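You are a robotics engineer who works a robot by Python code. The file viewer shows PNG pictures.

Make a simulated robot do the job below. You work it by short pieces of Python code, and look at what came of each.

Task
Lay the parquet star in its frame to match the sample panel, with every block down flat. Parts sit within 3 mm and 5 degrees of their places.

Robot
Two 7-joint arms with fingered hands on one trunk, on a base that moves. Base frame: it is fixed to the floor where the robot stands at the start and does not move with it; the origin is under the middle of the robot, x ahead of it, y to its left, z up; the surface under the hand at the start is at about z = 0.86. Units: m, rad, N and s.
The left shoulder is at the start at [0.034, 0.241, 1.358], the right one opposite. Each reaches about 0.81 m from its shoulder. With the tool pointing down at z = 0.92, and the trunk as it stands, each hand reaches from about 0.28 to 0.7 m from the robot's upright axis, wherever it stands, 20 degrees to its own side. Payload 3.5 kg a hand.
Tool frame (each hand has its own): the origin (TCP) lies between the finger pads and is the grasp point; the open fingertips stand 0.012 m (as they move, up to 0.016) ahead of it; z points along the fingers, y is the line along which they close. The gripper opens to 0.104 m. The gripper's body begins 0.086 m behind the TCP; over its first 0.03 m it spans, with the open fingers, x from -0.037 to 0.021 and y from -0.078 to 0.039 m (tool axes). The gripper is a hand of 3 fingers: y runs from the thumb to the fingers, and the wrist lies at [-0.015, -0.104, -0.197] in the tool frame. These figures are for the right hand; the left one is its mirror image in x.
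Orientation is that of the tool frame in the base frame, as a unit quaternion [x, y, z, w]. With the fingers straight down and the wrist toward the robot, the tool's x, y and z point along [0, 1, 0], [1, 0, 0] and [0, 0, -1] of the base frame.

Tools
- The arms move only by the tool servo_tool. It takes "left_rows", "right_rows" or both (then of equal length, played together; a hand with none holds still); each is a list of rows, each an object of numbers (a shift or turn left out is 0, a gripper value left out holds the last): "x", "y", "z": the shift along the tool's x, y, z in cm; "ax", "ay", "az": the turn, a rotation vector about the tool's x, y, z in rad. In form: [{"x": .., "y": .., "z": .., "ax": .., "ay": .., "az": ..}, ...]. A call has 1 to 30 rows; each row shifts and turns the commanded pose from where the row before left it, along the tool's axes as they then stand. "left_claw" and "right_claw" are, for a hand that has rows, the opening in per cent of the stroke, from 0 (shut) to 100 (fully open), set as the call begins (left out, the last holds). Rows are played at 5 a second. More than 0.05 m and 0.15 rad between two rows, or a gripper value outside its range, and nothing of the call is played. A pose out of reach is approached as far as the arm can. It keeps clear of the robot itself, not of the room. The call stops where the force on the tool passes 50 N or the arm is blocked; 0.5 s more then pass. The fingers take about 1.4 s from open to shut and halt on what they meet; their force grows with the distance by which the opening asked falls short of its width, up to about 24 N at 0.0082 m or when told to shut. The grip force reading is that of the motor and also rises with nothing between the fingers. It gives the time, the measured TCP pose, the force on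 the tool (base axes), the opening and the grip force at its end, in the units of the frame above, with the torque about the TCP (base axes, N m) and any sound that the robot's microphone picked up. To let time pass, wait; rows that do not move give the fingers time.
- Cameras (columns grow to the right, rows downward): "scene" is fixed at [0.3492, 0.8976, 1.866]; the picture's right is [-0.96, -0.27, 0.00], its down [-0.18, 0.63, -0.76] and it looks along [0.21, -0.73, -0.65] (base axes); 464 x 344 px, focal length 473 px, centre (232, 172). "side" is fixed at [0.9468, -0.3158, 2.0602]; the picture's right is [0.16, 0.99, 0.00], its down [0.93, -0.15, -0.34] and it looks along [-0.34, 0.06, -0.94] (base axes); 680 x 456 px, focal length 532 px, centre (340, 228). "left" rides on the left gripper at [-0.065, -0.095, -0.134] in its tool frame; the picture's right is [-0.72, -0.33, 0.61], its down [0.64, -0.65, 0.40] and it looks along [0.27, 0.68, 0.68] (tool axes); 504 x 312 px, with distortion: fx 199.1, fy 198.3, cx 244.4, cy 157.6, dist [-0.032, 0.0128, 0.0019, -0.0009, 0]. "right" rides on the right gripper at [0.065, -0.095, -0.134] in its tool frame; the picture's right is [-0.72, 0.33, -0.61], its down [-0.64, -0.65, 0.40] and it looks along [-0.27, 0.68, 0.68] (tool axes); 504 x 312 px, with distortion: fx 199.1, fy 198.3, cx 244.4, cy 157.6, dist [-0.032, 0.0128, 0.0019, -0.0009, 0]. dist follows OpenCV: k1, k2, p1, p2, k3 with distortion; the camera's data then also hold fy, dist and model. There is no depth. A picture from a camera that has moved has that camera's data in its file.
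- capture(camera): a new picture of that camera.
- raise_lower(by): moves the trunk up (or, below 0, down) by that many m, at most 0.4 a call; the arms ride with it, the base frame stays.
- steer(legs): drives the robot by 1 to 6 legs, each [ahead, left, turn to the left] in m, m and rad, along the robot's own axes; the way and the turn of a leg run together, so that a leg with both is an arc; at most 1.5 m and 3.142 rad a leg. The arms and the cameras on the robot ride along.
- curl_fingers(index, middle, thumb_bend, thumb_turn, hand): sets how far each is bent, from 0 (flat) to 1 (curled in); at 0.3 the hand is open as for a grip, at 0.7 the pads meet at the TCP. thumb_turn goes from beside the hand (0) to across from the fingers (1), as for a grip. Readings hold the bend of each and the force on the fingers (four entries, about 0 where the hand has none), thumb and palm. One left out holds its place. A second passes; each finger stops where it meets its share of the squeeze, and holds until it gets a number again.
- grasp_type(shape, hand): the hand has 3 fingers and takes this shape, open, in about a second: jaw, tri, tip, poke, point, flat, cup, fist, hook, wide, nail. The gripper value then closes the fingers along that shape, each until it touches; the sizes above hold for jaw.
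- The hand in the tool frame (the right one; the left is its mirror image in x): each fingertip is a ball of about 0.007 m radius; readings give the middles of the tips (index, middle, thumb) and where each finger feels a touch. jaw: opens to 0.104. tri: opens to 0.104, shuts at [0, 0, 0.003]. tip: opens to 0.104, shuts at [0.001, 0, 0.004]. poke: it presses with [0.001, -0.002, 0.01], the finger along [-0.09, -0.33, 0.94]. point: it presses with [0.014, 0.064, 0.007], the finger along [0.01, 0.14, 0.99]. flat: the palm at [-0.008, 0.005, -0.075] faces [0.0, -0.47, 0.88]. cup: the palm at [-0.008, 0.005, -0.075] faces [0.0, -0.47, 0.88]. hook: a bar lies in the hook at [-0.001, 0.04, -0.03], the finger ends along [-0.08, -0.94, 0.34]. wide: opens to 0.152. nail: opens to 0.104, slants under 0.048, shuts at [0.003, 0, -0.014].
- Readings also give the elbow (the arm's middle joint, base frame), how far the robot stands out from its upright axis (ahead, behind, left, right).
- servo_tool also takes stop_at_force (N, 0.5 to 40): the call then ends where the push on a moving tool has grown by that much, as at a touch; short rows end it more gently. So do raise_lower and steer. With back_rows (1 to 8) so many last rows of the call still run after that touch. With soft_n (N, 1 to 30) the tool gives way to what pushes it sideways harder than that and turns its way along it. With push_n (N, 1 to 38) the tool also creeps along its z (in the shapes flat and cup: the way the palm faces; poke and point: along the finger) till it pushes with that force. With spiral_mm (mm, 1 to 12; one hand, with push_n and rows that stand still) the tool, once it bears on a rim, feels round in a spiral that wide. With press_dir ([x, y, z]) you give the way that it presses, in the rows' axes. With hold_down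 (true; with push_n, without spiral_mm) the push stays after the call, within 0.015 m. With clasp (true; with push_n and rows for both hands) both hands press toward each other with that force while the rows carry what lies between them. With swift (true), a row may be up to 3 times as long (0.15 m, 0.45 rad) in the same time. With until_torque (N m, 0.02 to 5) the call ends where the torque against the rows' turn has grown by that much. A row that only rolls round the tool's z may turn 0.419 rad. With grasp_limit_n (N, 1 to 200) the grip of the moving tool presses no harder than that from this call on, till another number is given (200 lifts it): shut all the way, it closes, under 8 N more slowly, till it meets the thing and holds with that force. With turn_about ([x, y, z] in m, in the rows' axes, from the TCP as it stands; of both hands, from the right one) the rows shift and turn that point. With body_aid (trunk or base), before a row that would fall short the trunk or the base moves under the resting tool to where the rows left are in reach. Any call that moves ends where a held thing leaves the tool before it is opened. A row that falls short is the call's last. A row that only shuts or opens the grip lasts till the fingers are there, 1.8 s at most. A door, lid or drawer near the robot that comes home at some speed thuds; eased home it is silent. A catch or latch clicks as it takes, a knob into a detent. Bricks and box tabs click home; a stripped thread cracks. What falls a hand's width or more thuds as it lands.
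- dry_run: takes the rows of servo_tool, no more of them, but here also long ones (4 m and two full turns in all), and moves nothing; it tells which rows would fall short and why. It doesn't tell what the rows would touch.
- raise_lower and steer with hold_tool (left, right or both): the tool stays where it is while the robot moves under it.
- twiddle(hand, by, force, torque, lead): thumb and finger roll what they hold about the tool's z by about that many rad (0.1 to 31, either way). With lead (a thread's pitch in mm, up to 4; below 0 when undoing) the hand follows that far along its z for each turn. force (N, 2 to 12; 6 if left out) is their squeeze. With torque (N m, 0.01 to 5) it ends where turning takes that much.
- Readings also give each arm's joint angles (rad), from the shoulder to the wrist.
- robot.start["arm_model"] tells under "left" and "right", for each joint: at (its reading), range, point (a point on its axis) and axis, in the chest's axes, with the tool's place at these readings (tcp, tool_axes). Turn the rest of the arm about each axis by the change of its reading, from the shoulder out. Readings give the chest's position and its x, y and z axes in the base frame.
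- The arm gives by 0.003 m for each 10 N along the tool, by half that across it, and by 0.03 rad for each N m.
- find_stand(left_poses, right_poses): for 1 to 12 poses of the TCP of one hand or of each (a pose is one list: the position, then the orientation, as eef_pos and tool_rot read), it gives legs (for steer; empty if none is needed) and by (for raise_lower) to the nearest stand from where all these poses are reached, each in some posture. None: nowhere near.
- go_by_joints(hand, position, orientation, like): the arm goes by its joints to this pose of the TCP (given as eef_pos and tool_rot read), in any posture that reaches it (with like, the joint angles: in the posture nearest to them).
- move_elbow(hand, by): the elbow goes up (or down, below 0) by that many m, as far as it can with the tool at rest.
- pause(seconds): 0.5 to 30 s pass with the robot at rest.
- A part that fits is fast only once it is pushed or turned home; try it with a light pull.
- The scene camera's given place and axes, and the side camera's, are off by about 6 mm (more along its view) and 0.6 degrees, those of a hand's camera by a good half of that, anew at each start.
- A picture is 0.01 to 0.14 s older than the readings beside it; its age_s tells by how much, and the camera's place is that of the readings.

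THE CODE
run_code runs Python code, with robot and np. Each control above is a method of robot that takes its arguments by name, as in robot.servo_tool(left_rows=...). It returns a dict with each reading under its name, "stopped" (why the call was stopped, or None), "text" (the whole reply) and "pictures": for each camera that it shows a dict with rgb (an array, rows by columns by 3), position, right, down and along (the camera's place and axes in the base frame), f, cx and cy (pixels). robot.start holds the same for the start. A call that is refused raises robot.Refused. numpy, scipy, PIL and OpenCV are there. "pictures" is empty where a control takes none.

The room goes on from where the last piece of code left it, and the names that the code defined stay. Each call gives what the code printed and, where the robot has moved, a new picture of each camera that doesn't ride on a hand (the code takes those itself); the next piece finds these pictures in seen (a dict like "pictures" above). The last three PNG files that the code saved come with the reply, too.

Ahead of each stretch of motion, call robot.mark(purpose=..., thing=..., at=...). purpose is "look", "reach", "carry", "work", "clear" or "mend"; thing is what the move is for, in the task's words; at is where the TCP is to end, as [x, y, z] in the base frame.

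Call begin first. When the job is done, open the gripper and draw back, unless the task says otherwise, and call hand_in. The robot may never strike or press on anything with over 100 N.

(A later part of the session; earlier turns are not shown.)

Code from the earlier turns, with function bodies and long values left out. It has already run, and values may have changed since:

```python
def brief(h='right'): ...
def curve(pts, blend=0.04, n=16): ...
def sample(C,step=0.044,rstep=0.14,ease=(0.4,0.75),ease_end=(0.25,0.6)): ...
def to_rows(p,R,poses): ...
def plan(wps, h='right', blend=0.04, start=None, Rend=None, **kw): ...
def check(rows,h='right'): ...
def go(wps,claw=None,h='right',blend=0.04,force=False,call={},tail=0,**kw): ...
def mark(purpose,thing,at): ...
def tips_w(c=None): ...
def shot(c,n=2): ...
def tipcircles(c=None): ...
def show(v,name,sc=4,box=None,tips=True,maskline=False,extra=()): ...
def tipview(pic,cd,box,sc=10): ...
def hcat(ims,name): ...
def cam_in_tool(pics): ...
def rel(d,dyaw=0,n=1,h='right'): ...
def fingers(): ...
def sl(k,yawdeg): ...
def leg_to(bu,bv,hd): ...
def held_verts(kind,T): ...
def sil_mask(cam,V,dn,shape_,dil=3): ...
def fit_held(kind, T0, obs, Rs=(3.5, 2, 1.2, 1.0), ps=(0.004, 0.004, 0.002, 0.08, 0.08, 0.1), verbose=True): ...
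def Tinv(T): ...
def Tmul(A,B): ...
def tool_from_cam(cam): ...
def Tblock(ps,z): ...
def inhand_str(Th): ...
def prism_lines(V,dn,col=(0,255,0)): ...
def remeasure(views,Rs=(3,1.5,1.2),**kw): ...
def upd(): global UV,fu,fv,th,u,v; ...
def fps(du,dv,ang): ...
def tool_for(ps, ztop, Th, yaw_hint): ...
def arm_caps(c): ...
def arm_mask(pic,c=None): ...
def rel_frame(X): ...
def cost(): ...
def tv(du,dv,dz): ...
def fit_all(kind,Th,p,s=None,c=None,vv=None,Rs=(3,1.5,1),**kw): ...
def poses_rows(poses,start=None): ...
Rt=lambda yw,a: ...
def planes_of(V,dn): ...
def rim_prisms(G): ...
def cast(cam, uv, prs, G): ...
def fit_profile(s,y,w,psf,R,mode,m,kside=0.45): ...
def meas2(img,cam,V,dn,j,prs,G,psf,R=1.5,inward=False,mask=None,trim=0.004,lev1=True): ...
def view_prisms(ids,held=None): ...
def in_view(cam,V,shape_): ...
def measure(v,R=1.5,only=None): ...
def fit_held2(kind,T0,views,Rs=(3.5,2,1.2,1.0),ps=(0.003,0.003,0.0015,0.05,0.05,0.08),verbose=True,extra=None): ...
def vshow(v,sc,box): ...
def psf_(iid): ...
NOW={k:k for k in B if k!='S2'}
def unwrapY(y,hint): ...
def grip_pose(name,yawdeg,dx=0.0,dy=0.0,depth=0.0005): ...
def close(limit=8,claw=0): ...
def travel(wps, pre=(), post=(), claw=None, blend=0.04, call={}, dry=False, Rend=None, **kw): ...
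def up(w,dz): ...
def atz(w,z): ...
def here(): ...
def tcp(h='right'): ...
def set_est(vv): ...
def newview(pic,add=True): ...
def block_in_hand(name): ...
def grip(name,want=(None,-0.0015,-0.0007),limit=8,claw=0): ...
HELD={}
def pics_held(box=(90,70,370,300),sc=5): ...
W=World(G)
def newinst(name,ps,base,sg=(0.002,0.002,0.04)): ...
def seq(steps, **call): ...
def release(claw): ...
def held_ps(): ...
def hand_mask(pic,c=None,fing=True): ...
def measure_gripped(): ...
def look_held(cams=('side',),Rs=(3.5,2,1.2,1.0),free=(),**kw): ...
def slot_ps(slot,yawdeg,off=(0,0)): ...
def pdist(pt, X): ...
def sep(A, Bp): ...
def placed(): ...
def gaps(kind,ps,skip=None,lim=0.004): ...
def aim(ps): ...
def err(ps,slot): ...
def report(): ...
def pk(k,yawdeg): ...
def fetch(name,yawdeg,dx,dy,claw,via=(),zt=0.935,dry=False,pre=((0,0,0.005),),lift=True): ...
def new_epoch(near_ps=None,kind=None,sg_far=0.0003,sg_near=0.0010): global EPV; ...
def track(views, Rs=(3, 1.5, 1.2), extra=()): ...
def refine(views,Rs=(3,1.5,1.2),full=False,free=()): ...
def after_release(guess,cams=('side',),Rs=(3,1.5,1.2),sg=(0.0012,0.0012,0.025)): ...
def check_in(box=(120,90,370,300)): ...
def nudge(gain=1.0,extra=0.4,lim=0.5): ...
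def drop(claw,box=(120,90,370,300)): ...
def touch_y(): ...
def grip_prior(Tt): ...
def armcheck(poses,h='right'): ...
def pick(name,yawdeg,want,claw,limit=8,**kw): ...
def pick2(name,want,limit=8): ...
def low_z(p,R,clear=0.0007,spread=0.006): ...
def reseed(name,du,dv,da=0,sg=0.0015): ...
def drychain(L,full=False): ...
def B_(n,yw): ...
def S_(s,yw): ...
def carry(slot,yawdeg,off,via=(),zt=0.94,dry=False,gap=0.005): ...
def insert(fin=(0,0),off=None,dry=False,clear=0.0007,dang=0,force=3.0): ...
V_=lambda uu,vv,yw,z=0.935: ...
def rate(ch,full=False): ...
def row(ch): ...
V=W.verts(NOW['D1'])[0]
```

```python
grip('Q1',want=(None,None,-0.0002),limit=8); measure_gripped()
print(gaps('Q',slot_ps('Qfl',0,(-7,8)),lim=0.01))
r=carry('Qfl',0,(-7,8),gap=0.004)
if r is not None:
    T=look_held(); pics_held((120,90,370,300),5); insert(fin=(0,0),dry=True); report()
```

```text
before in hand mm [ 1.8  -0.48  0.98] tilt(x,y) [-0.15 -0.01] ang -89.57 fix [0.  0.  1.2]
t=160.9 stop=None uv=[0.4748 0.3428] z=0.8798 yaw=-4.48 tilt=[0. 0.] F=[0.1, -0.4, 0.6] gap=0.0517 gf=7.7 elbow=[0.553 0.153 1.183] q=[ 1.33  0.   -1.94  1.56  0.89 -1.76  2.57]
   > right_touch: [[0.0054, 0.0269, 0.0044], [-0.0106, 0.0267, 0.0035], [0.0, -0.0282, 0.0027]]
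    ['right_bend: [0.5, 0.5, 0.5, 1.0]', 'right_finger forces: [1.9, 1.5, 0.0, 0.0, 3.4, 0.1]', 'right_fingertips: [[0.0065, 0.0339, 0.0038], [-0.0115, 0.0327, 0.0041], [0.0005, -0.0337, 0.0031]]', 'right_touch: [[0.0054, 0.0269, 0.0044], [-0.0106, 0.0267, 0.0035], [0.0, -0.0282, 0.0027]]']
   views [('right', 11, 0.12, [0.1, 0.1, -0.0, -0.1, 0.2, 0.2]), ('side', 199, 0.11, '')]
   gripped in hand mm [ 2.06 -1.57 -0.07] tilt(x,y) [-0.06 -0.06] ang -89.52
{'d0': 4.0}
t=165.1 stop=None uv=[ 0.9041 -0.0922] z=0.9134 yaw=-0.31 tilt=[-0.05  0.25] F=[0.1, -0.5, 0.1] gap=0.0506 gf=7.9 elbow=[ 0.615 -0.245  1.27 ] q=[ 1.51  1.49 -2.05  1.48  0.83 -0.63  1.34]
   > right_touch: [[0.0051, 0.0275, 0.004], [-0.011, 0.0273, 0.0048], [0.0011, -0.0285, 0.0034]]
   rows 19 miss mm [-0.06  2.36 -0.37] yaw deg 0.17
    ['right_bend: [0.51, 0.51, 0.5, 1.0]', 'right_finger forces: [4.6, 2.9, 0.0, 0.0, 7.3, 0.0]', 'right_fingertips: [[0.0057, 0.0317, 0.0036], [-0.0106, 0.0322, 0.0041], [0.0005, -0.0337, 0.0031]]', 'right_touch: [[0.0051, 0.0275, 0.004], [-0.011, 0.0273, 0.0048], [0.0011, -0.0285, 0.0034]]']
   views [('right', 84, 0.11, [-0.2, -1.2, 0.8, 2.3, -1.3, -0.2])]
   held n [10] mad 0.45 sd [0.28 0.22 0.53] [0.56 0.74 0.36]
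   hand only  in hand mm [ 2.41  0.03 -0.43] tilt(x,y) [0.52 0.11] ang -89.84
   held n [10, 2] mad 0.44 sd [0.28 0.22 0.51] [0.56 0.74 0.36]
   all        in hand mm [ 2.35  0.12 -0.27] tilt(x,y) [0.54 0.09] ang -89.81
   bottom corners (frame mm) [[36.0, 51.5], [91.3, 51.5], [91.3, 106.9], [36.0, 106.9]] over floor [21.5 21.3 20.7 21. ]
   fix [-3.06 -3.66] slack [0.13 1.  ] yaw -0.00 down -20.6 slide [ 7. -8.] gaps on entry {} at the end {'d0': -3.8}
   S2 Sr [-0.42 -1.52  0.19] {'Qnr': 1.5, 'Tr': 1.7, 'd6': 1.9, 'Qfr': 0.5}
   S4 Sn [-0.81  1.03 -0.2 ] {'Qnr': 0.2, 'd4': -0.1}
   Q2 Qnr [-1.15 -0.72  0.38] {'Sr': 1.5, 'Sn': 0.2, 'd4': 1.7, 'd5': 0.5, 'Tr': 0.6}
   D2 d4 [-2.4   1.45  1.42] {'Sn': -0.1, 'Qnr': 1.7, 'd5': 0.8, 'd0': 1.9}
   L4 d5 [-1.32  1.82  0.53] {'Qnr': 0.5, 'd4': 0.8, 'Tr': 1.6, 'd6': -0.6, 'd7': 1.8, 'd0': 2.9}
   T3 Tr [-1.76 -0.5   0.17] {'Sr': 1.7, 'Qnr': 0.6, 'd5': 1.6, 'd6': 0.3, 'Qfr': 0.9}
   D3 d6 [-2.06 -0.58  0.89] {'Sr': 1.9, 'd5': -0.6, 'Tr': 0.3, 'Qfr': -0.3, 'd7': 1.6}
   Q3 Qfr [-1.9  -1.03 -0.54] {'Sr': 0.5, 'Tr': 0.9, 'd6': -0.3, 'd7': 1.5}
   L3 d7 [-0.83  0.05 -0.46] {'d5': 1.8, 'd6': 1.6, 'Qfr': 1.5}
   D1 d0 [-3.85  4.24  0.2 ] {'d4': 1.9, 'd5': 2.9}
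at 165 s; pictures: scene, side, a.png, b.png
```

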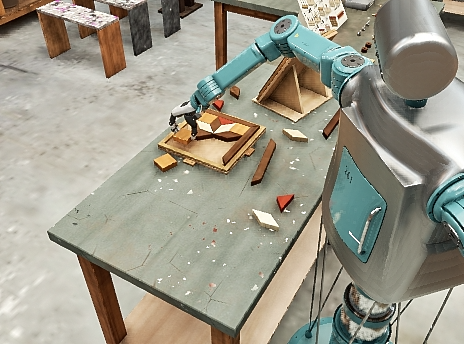

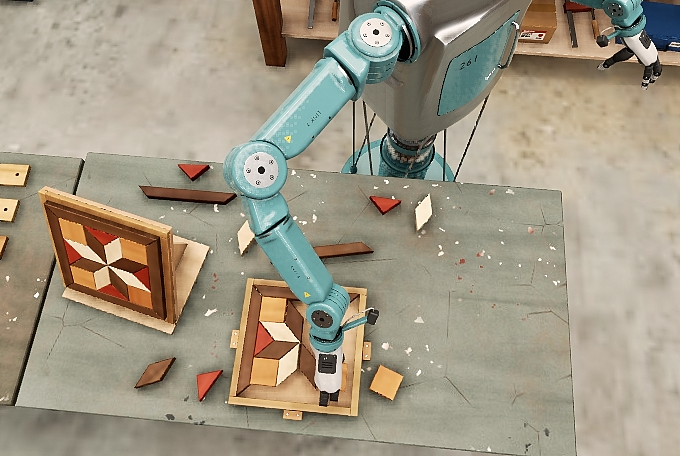

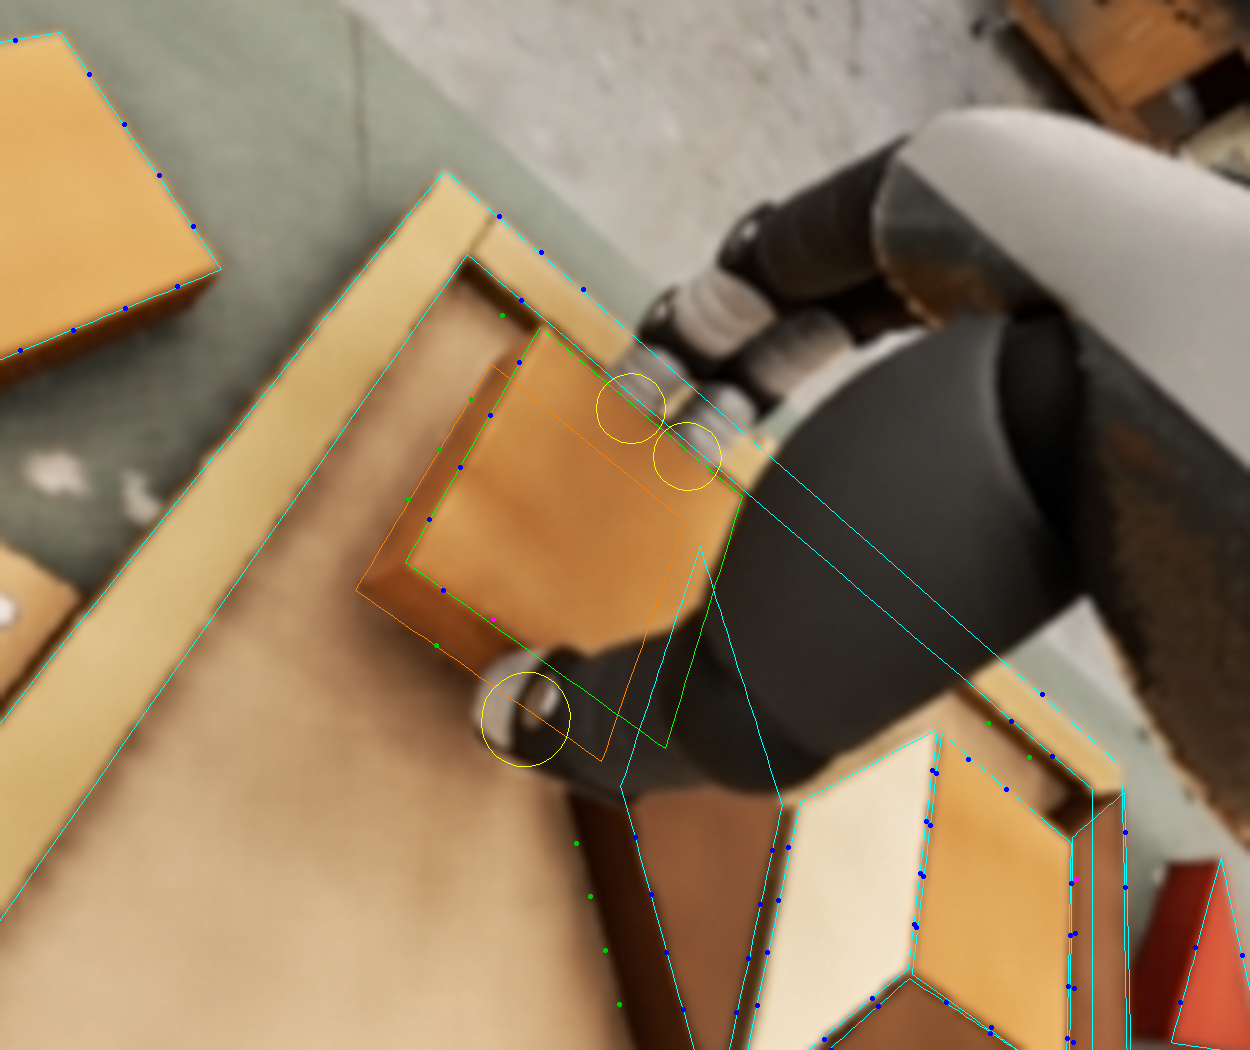

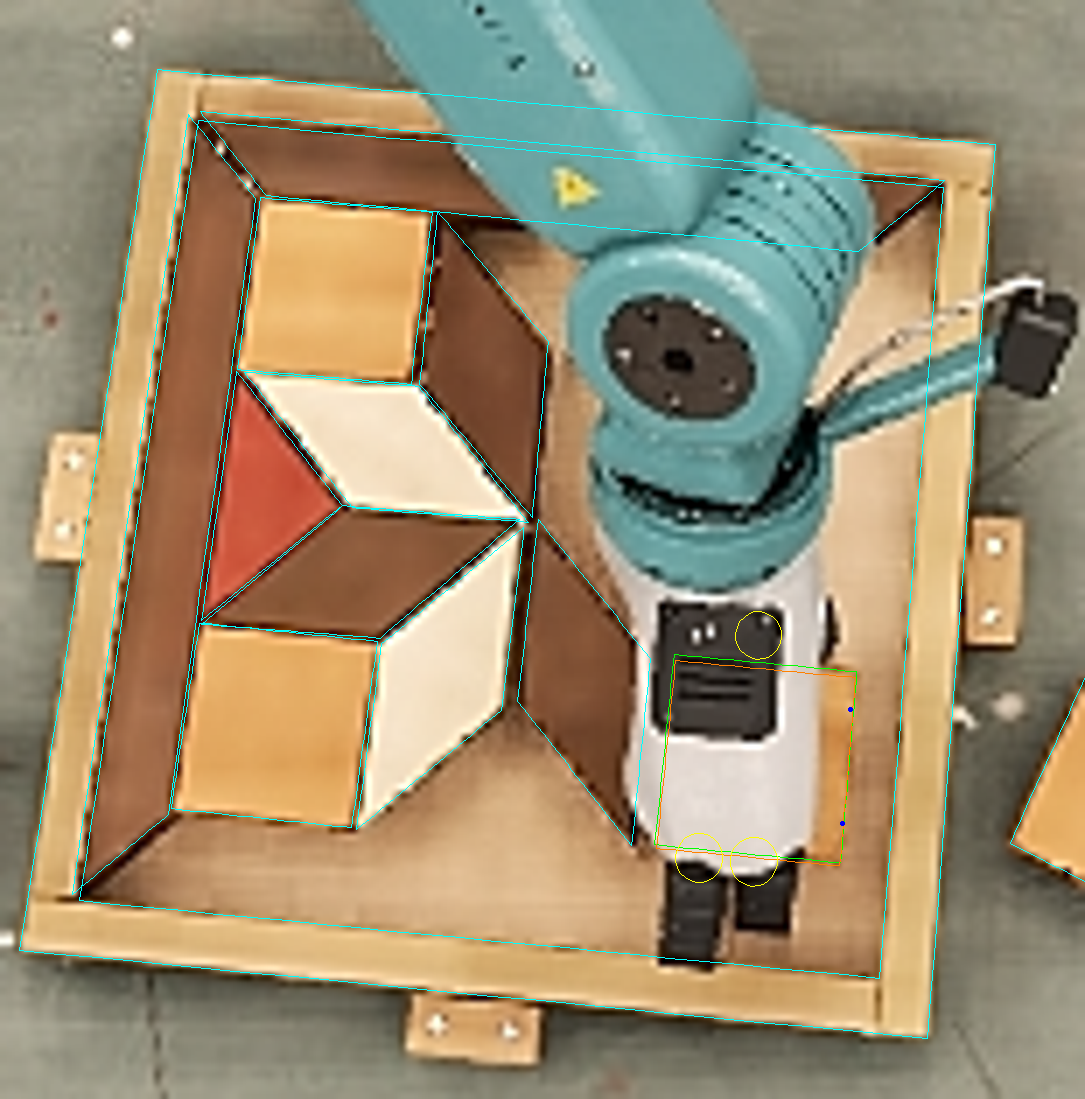

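```python
src=open('lib17.py').read(); i=src.rfind('def insert('); s2=src[i:].replace("dang=0,force=3.0):","dang=0,force=3.0,lift=0.0):").replace("dz=(z-p[2])*1000","dz=(z+lift-p[2])*1000")
open('lib17.py','a').write('\n'+s2); exec(s2)
insert(fin=(-0.3,-0.1),off=(-7,8.5),lift=0.0007); reseed('D1',-1.5,0.3,0,0.002); g0=check_in(); report()
```

```text
fix [-3.06 -3.16] slack [0.13 1.  ] yaw -0.00 down -19.9 slide [ 6.7 -8.6] gaps on entry {} at the end {'d0': -3.9}
t=167.5 stop=None uv=[ 0.9097 -0.1031] z=0.8928 yaw=-0.31 tilt=[-0.05  0.25] F=[-0.4, 0.7, -0.6] gap=0.0500 gf=8.7 elbow=[ 0.621 -0.236  1.263] q=[ 1.44  1.46 -2.06  1.4   0.82 -0.54  1.38]
   > right_touch: [[0.006, 0.0272, 0.0039], [-0.0106, 0.0269, 0.0041], [-0.0003, -0.0272, 0.003]]
    ['right_bend: [0.51, 0.5, 0.51, 1.0]', 'right_finger forces: [4.2, 3.1, 0.0, 0.0, 7.2, 0.1]', 'right_fingertips: [[0.0057, 0.0317, 0.0036], [-0.0106, 0.0322, 0.0041], [0.0005, -0.0337, 0.0031]]', 'right_touch: [[0.006, 0.0272, 0.0039], [-0.0106, 0.0269, 0.0041], [-0.0003, -0.0272, 0.003]]']
   views [('right', 103, 0.12, [-1.4, 0.1, -0.3, 0.4, -0.8, 0.1])]
   held n [14] mad 0.16 sd [0.26 0.19 0.44] [0.41 0.5  0.28]
   hand only  in hand mm [ 2.64 -0.17 -0.39] tilt(x,y) [-0.75  0.39] ang -90.38
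   held n [14, 1] mad 0.22 sd [0.26 0.19 0.43] [0.41 0.5  0.28]
   all        in hand mm [ 2.63 -0.13 -0.35] tilt(x,y) [-0.76  0.35] ang -90.39
   bottom corners (frame mm) [[39.1, 40.9], [94.4, 40.2], [95.1, 95.5], [39.8, 96.2]] over floor [ 0.4 -0.2  0.4  1. ]
   now [-0.41  0.5  -0.68] wanted [-0.3 -0.1  0. ] {'d0': 0.1}
   S2 Sr [-0.42 -1.65  0.17] {'Qnr': 1.6, 'Tr': 1.8, 'd6': 1.8, 'Qfr': 0.7}
   S4 Sn [-0.81  1.03 -0.2 ] {'Qnr': 0.2, 'd4': -0.1}
   Q2 Qnr [-1.15 -0.72  0.38] {'Sr': 1.6, 'Sn': 0.2, 'd4': 1.7, 'd5': 0.5, 'Tr': 0.6}
   D2 d4 [-2.4   1.45  1.42] {'Sn': -0.1, 'Qnr': 1.7, 'd5': 0.8, 'd0': 0.5}
   L4 d5 [-1.32  1.82  0.53] {'Qnr': 0.5, 'd4': 0.8, 'Tr': 1.6, 'd6': -0.7, 'd7': 1.7, 'd0': 1.3}
   T3 Tr [-1.76 -0.5   0.17] {'Sr': 1.8, 'Qnr': 0.6, 'd5': 1.6, 'd6': 0.1, 'Qfr': 1.3}
   D3 d6 [-2.11 -0.84  0.95] {'Sr': 1.8, 'd5': -0.7, 'Tr': 0.1, 'Qfr': 0.1, 'd7': 1.7}
   Q3 Qfr [-1.56 -1.05 -0.41] {'Sr': 0.7, 'Tr': 1.3, 'd6': 0.1, 'd7': 1.4}
   L3 d7 [-0.9   0.01 -0.21] {'d5': 1.7, 'd6': 1.7, 'Qfr': 1.4, 'd0': 1.3}
   D1 d0 [-2.28  1.09 -1.76] {'d4': 0.5, 'd5': 1.3, 'd7': 1.3}
at 168 s; pictures: scene, side, a.png, b.png
```

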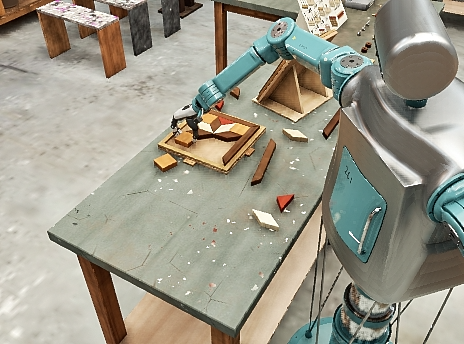

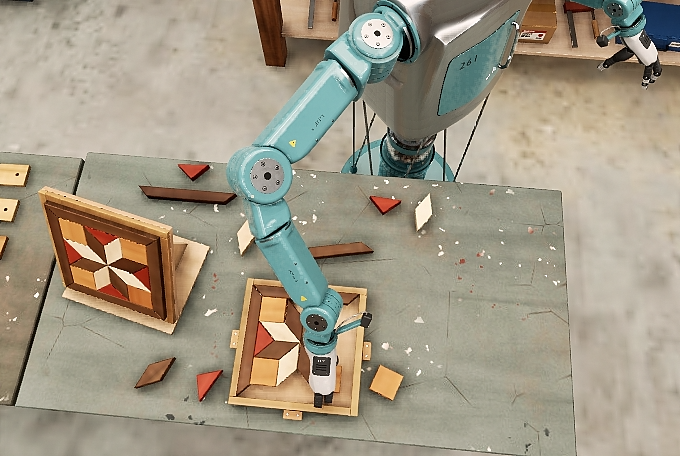

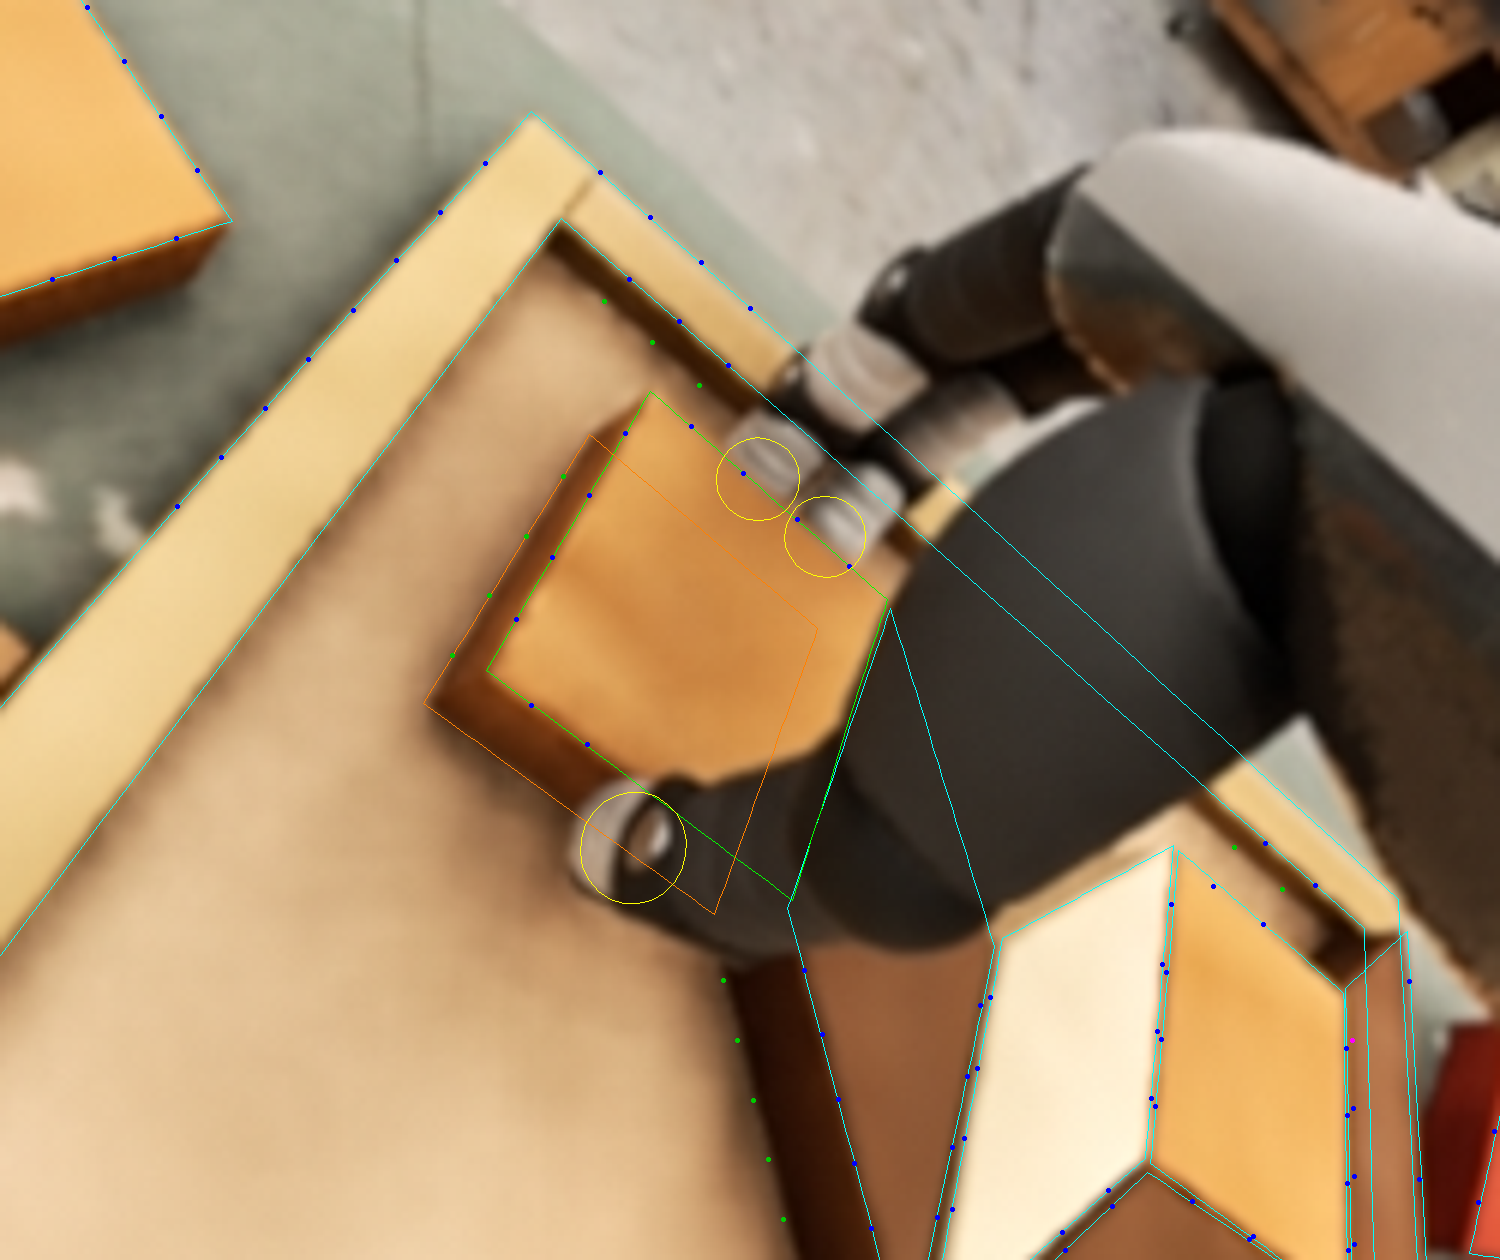

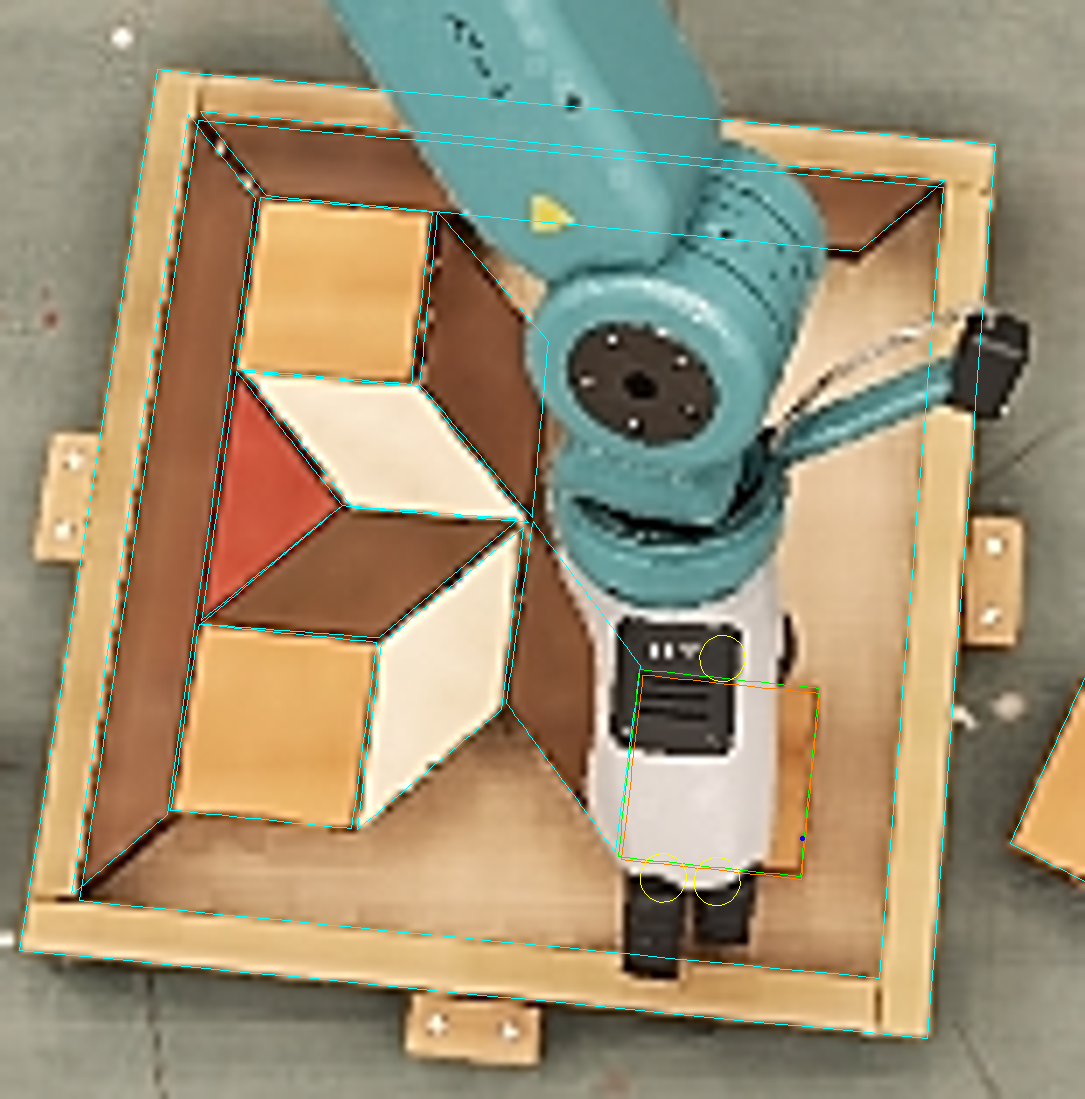

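```python
k=drop(60)
fetch('T2',176,0.0002,-0.0018,53,dry=True)
fetch('T2',176,0.0002,-0.0018,53,dry=True,via=[V_(0.68,0.03,90)])
drychain([B_('T2',176),S_('Tf',0)])
```

```text
t=168.7 stop=None uv=[ 0.9098 -0.1031] z=0.8933 yaw=-0.31 tilt=[-0.05  0.25] F=[-0.1, 0.4, -0.4] gap=0.0621 gf=0.0 elbow=[ 0.621 -0.236  1.263] q=[ 1.45  1.46 -2.06  1.4   0.82 -0.54  1.38]
    ['right_bend: [0.46, 0.46, 0.46, 1.0]', 'right_finger forces: [0.0, 0.1, 0.1, 0.1, 0.1, 0.1]', 'right_fingertips: [[0.0063, 0.0383, 0.0041], [-0.0105, 0.0392, 0.0035], [-0.0001, -0.0388, 0.0029]]']
   views [('right', 113, 0.1, [-0.9, 0.3, -0.1, 0.2, -0.8, 0.3]), ('side', 145, 0.15, '')]
   laid Q1 [-0.75  0.15 -0.61] drop shift [-0.34 -0.35  0.07] sd [0.12 0.06 0.23]
   S2 Sr [-0.38 -1.59  0.16] {'Qnr': 1.6, 'Tr': 1.8, 'd6': 1.9, 'Qfr': 0.8}
   S4 Sn [-0.84  1.03 -0.21] {'Qnr': 0.2, 'd4': -0.1}
   Q2 Qnr [-1.2  -0.69  0.39] {'Sr': 1.6, 'Sn': 0.2, 'd4': 1.6, 'd5': 0.6, 'Tr': 0.7}
   D2 d4 [-2.39  1.31  1.45] {'Sn': -0.1, 'Qnr': 1.6, 'd5': 0.7, 'd0': 0.6}
   L4 d5 [-1.29  1.83  0.53] {'Qnr': 0.6, 'd4': 0.7, 'Tr': 1.6, 'd6': -0.9, 'd7': 1.6, 'd0': 1.3}
   T3 Tr [-1.73 -0.46  0.17] {'Sr': 1.8, 'Qnr': 0.7, 'd5': 1.6, 'd6': 0.0, 'Qfr': 1.4}
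   D3 d6 [-2.14 -0.78  1.09] {'Sr': 1.9, 'd5': -0.9, 'Tr': 0.0, 'Qfr': 0.1, 'd7': 1.7}
   Q3 Qfr [-1.54 -1.01 -0.28] {'Sr': 0.8, 'Tr': 1.4, 'd6': 0.1, 'd7': 1.5}
   L3 d7 [-0.94 -0.01 -0.17] {'d5': 1.6, 'd6': 1.7, 'Qfr': 1.5, 'd0': 1.2}
   D1 d0 [-2.24  0.94 -1.99] {'d4': 0.6, 'd5': 1.3, 'd7': 1.2, 'Qfl': -0.2}
   Q1 Qfl [-0.75  0.15 -0.61] {'d0': -0.2}
NOT MOVED: 28 every row is in reach elbow min z 1.253 panel 0.121 ik err 0.0002 elbow end [ 0.63 -0.21  1.25]
NOT MOVED: 28 every row is in reach elbow min z 1.248 panel 0.139 ik err 0.0001 elbow end [ 0.63 -0.22  1.25]
[(1, 'T2'), (2, 'T2'), (3, 'Tf'), (4, 'Tf')]
   every row is in reach
at 169 s; pictures: scene, side, a.png, b.png
```

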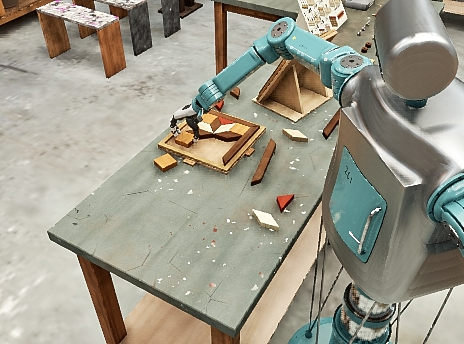

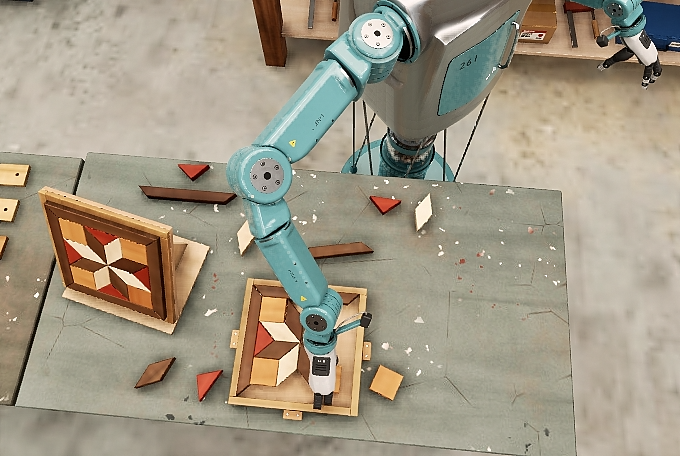

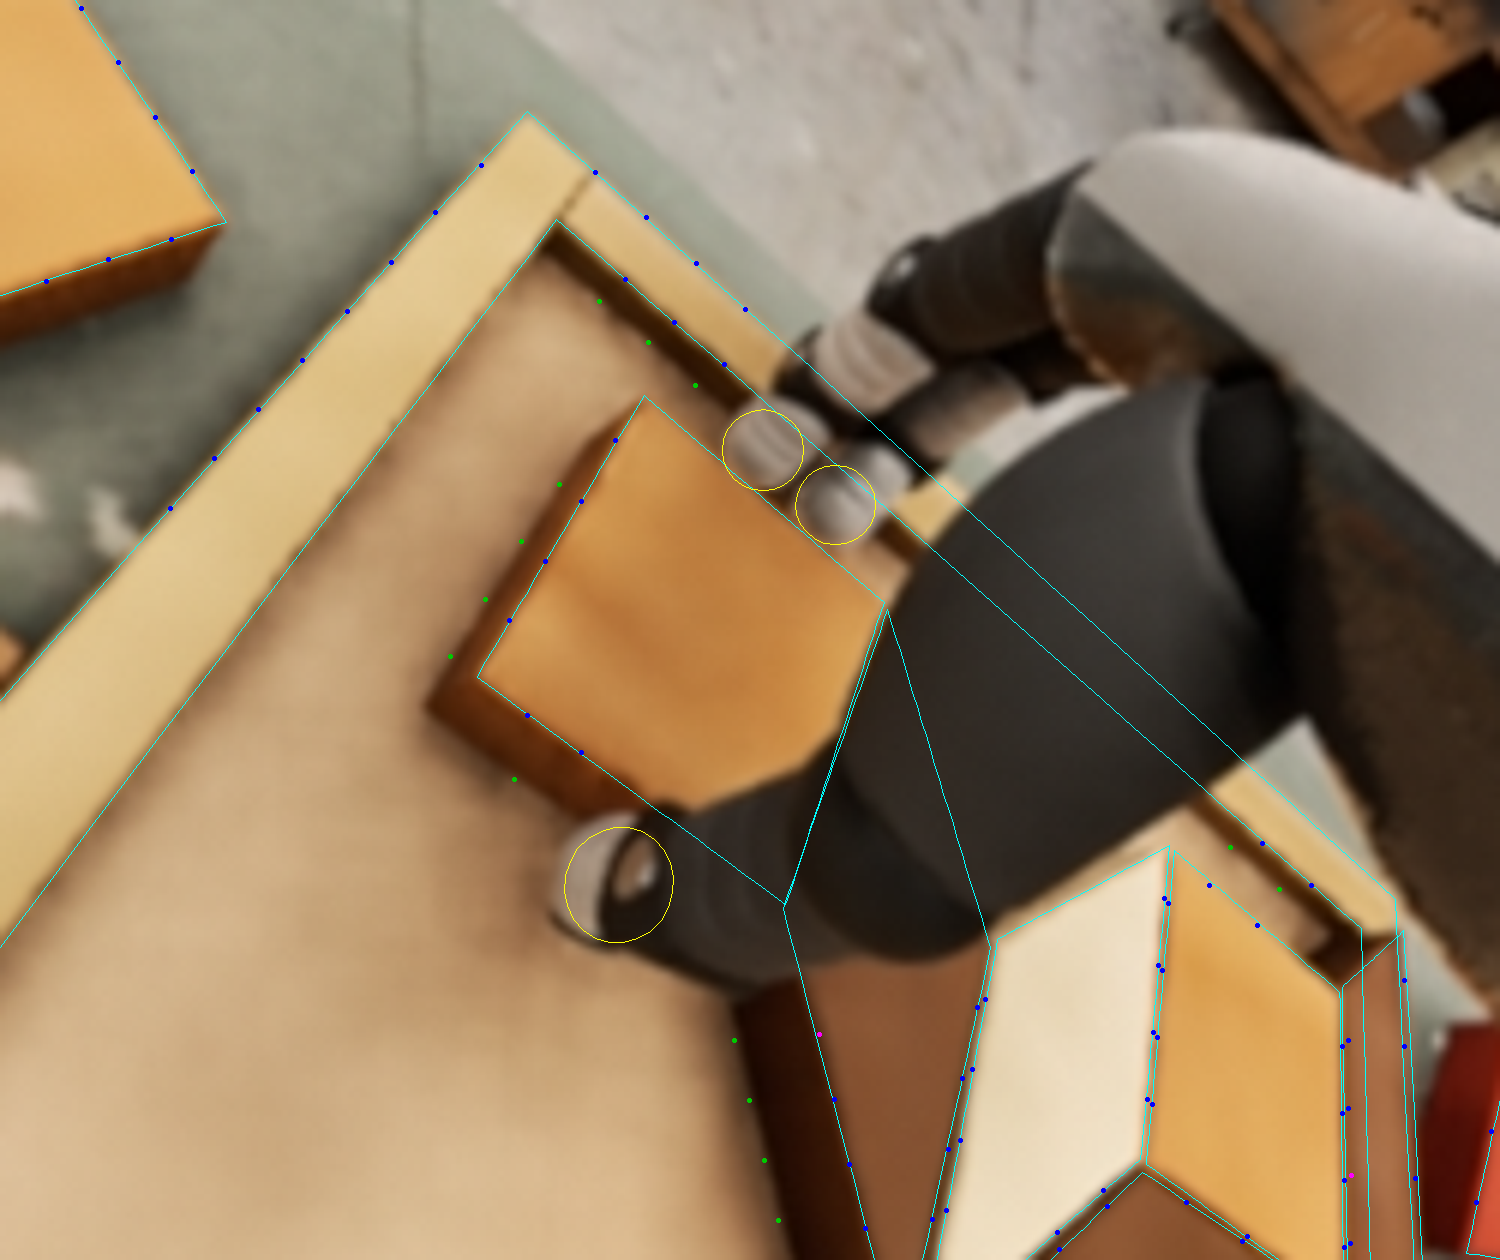

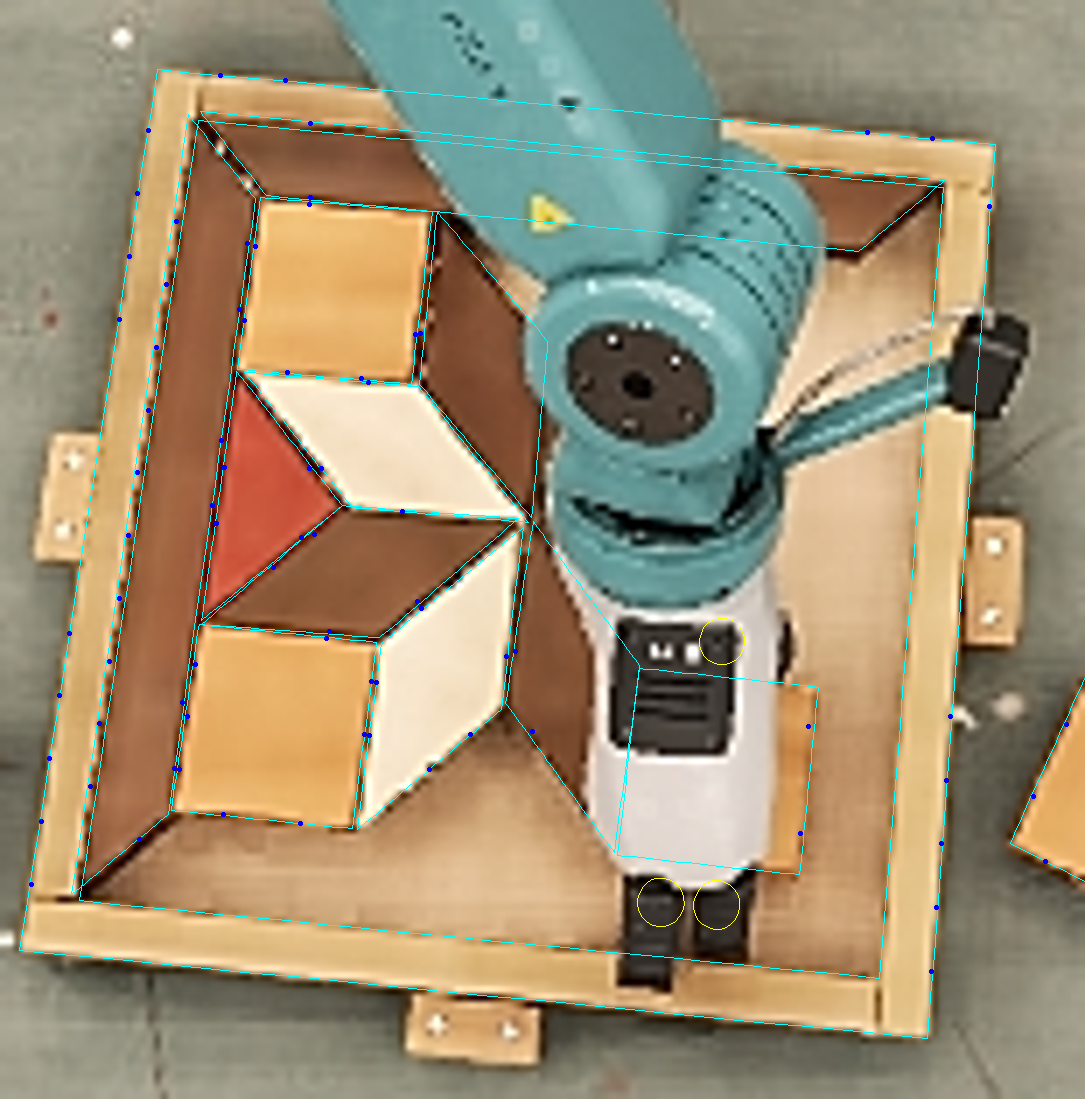

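```python
r=fetch('T2',176,0.0002,-0.0018,60,pre=((0,0,0.005),(0,0,0.010)))
vshow(HELD['views'][0],5,(130,90,350,300)).save('a.png'); vshow(HELD['views'][1],7,(225,268,380,425)).save('b.png'); report()
```

```text
t=175.0 stop=None uv=[ 0.4924 -0.0032] z=0.8801 yaw=175.77 tilt=[ 0.13 -0.19] F=[0.1, 0.8, -0.3] gap=0.0621 gf=0.1 elbow=[ 0.632 -0.218  1.248] q=[ 1.36  1.37 -2.12  2.2   1.75 -0.91 -1.73]
   rows 29 miss mm [-1.03  1.36 -0.17] yaw deg -0.1
   views [('right', 35, 0.16, [-0.1, 0.3, 0.4, -2.4, -2.3, 0.5]), ('side', 198, 0.13, '')]
    in hand mm [ 0.15  0.69 -0.88] tilt(x,y) [-0.15 -0.32] ang 179.88 z by readings -0.06
   S2 Sr [-0.36 -1.52  0.17] {'Qnr': 1.5, 'Tr': 1.8, 'd6': 1.9, 'Qfr': 0.8}
   S4 Sn [-0.85  1.03 -0.21] {'Qnr': 0.4, 'd4': -0.2}
   Q2 Qnr [-1.05 -0.68  0.41] {'Sr': 1.5, 'Sn': 0.4, 'd4': 1.5, 'd5': 0.5, 'Tr': 0.5}
   D2 d4 [-2.49  1.24  1.49] {'Sn': -0.2, 'Qnr': 1.5, 'd5': 0.8, 'd0': 0.7}
   L4 d5 [-1.24  1.8   0.52] {'Qnr': 0.5, 'd4': 0.8, 'Tr': 1.6, 'd6': -1.0, 'd7': 1.5, 'd0': 1.4}
   T3 Tr [-1.71 -0.45  0.16] {'Sr': 1.8, 'Qnr': 0.5, 'd5': 1.6, 'd6': 0.0, 'Qfr': 1.3}
   D3 d6 [-2.15 -0.74  1.16] {'Sr': 1.9, 'd5': -1.0, 'Tr': 0.0, 'Qfr': 0.1, 'd7': 1.6}
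   Q3 Qfr [-1.56 -0.96 -0.26] {'Sr': 0.8, 'Tr': 1.3, 'd6': 0.1, 'd7': 1.4}
   L3 d7 [-0.95 -0.03 -0.15] {'d5': 1.5, 'd6': 1.6, 'Qfr': 1.4, 'd0': 1.0}
   D1 d0 [-2.21  0.83 -2.15] {'d4': 0.7, 'd5': 1.4, 'd7': 1.0, 'Qfl': -0.3}
   Q1 Qfl [-0.62 -0.04 -0.61] {'d0': -0.3}
at 175 s; pictures: scene, side, a.png, b.png
```

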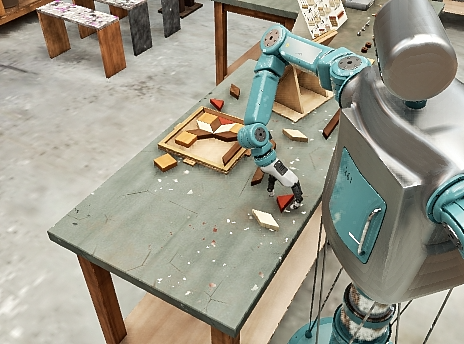

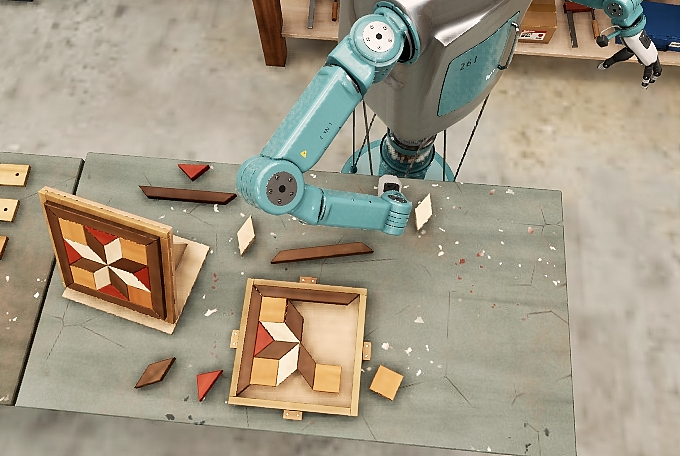

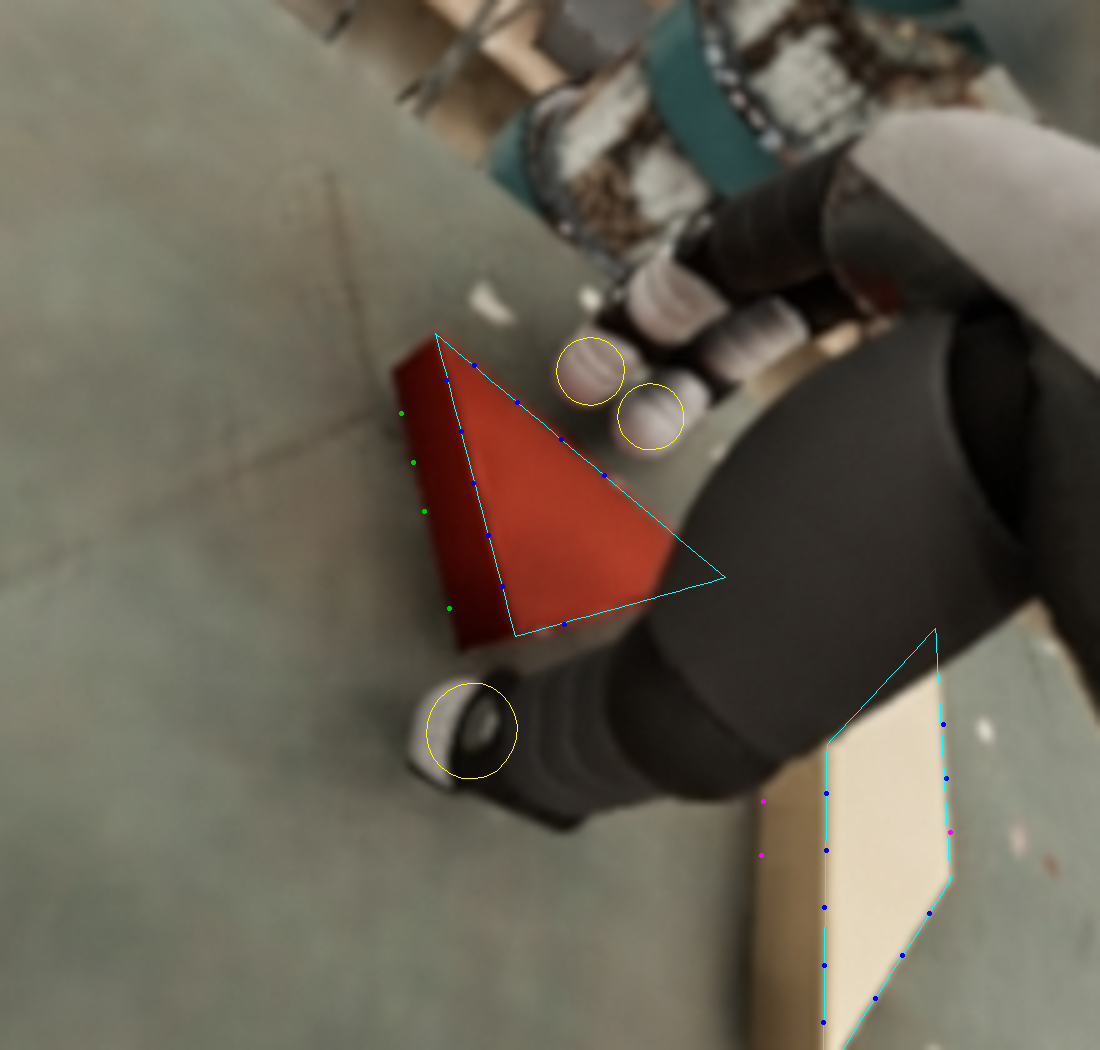

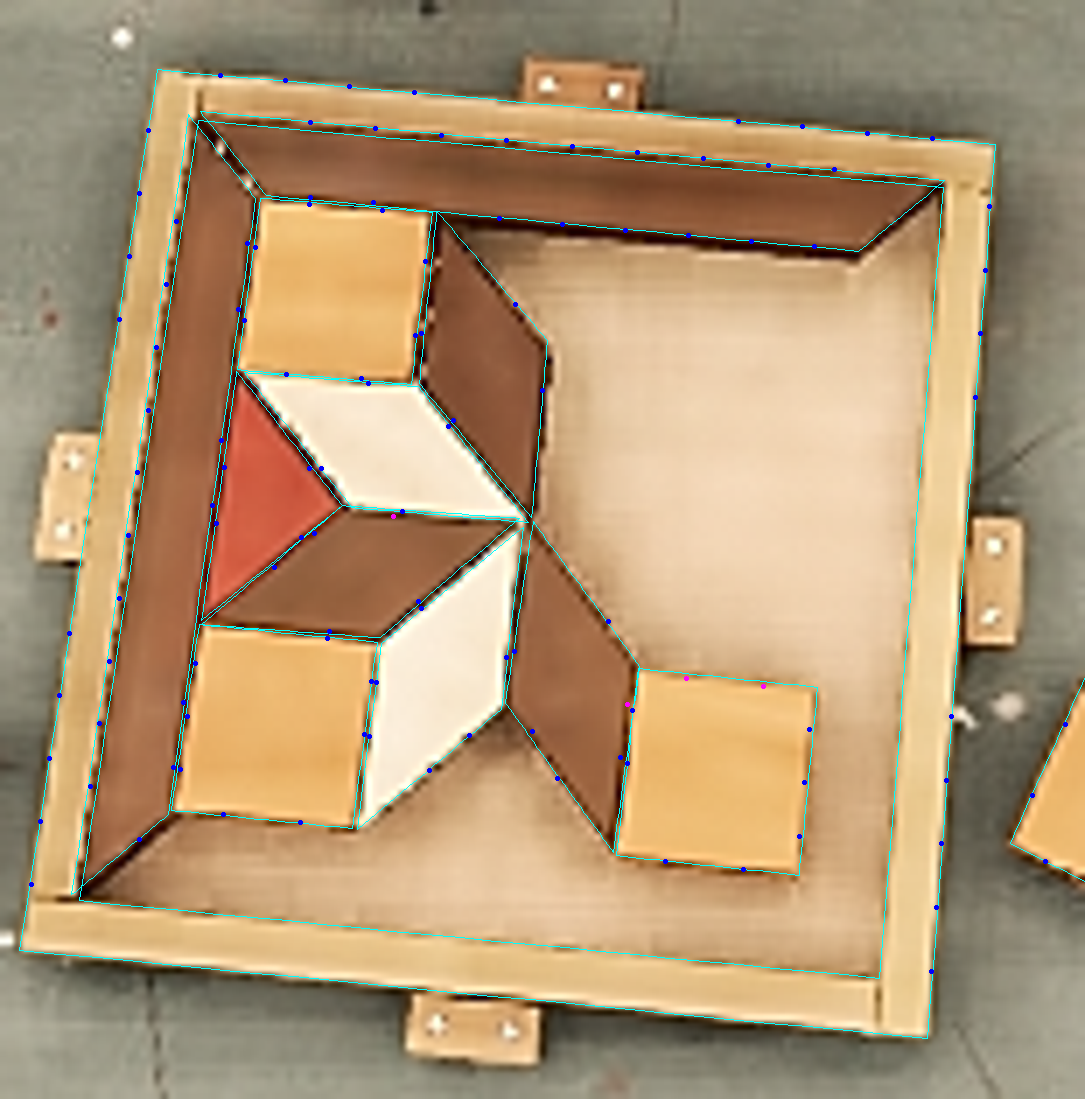

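```python
grip('T2',want=(None,None,None),limit=8); measure_gripped(); vshow(HELD['views'][0],6,(140,110,320,280)).save('c.png')
for off in [(5,0),(6,0)]: print(off,gaps('T',slot_ps('Tf',0,off),lim=0.01))
print('fin',gaps('T',slot_ps('Tf',0,(-0.4,0))))
carry('Tf',0,(5,0),dry=True)
```

```text
before in hand mm [ 0.15  0.69 -0.88] tilt(x,y) [-0.15 -0.32] ang 179.88 fix [0 0 0]
t=176.5 stop=None uv=[ 0.4926 -0.0032] z=0.8803 yaw=175.68 tilt=[ 0.13 -0.19] F=[-0.6, 0.8, -0.4] gap=0.0330 gf=8.2 elbow=[ 0.63  -0.219  1.248] q=[ 1.36  1.37 -2.12  2.2   1.75 -0.91 -1.73]
   > right_touch: [[0.0058, 0.0161, 0.0043], [-0.011, 0.0161, 0.0042], [0.0, -0.0229, 0.0028]]
    ['right_bend: [0.58, 0.58, 0.55, 1.0]', 'right_finger forces: [2.4, 1.9, 0.1, 0.0, 4.0, 0.1]', 'right_fingertips: [[0.0063, 0.0218, 0.0043], [-0.0114, 0.0215, 0.0039], [0.0001, -0.0292, 0.002]]', 'right_touch: [[0.0058, 0.0161, 0.0043], [-0.011, 0.0161, 0.0042], [0.0, -0.0229, 0.0028]]']
   views [('right', 21, 0.14, [0.3, 0.0, 0.3, 0.0, -0.6, -0.4]), ('side', 197, 0.12, '')]
   gripped in hand mm [1.22 0.41 0.1 ] tilt(x,y) [-0.21 -0.17] ang -179.45
(5, 0) {'Qfr': 6.2, 'd7': 4.9, 'd0': 4.4, 'Qfl': 4.6}
(6, 0) {'Qfr': 6.9, 'd7': 5.6, 'd0': 5.1, 'Qfl': 5.3}
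fin {'Qfr': 2.4, 'd7': 1.0, 'd0': 0.6, 'Qfl': 0.9}
NOT MOVED: 27 every row is in reach elbow min z 1.249 panel 0.113 ik err 0.0002 elbow end [ 0.6  -0.26  1.27]
at 176 s; pictures: scene, side, c.png
```

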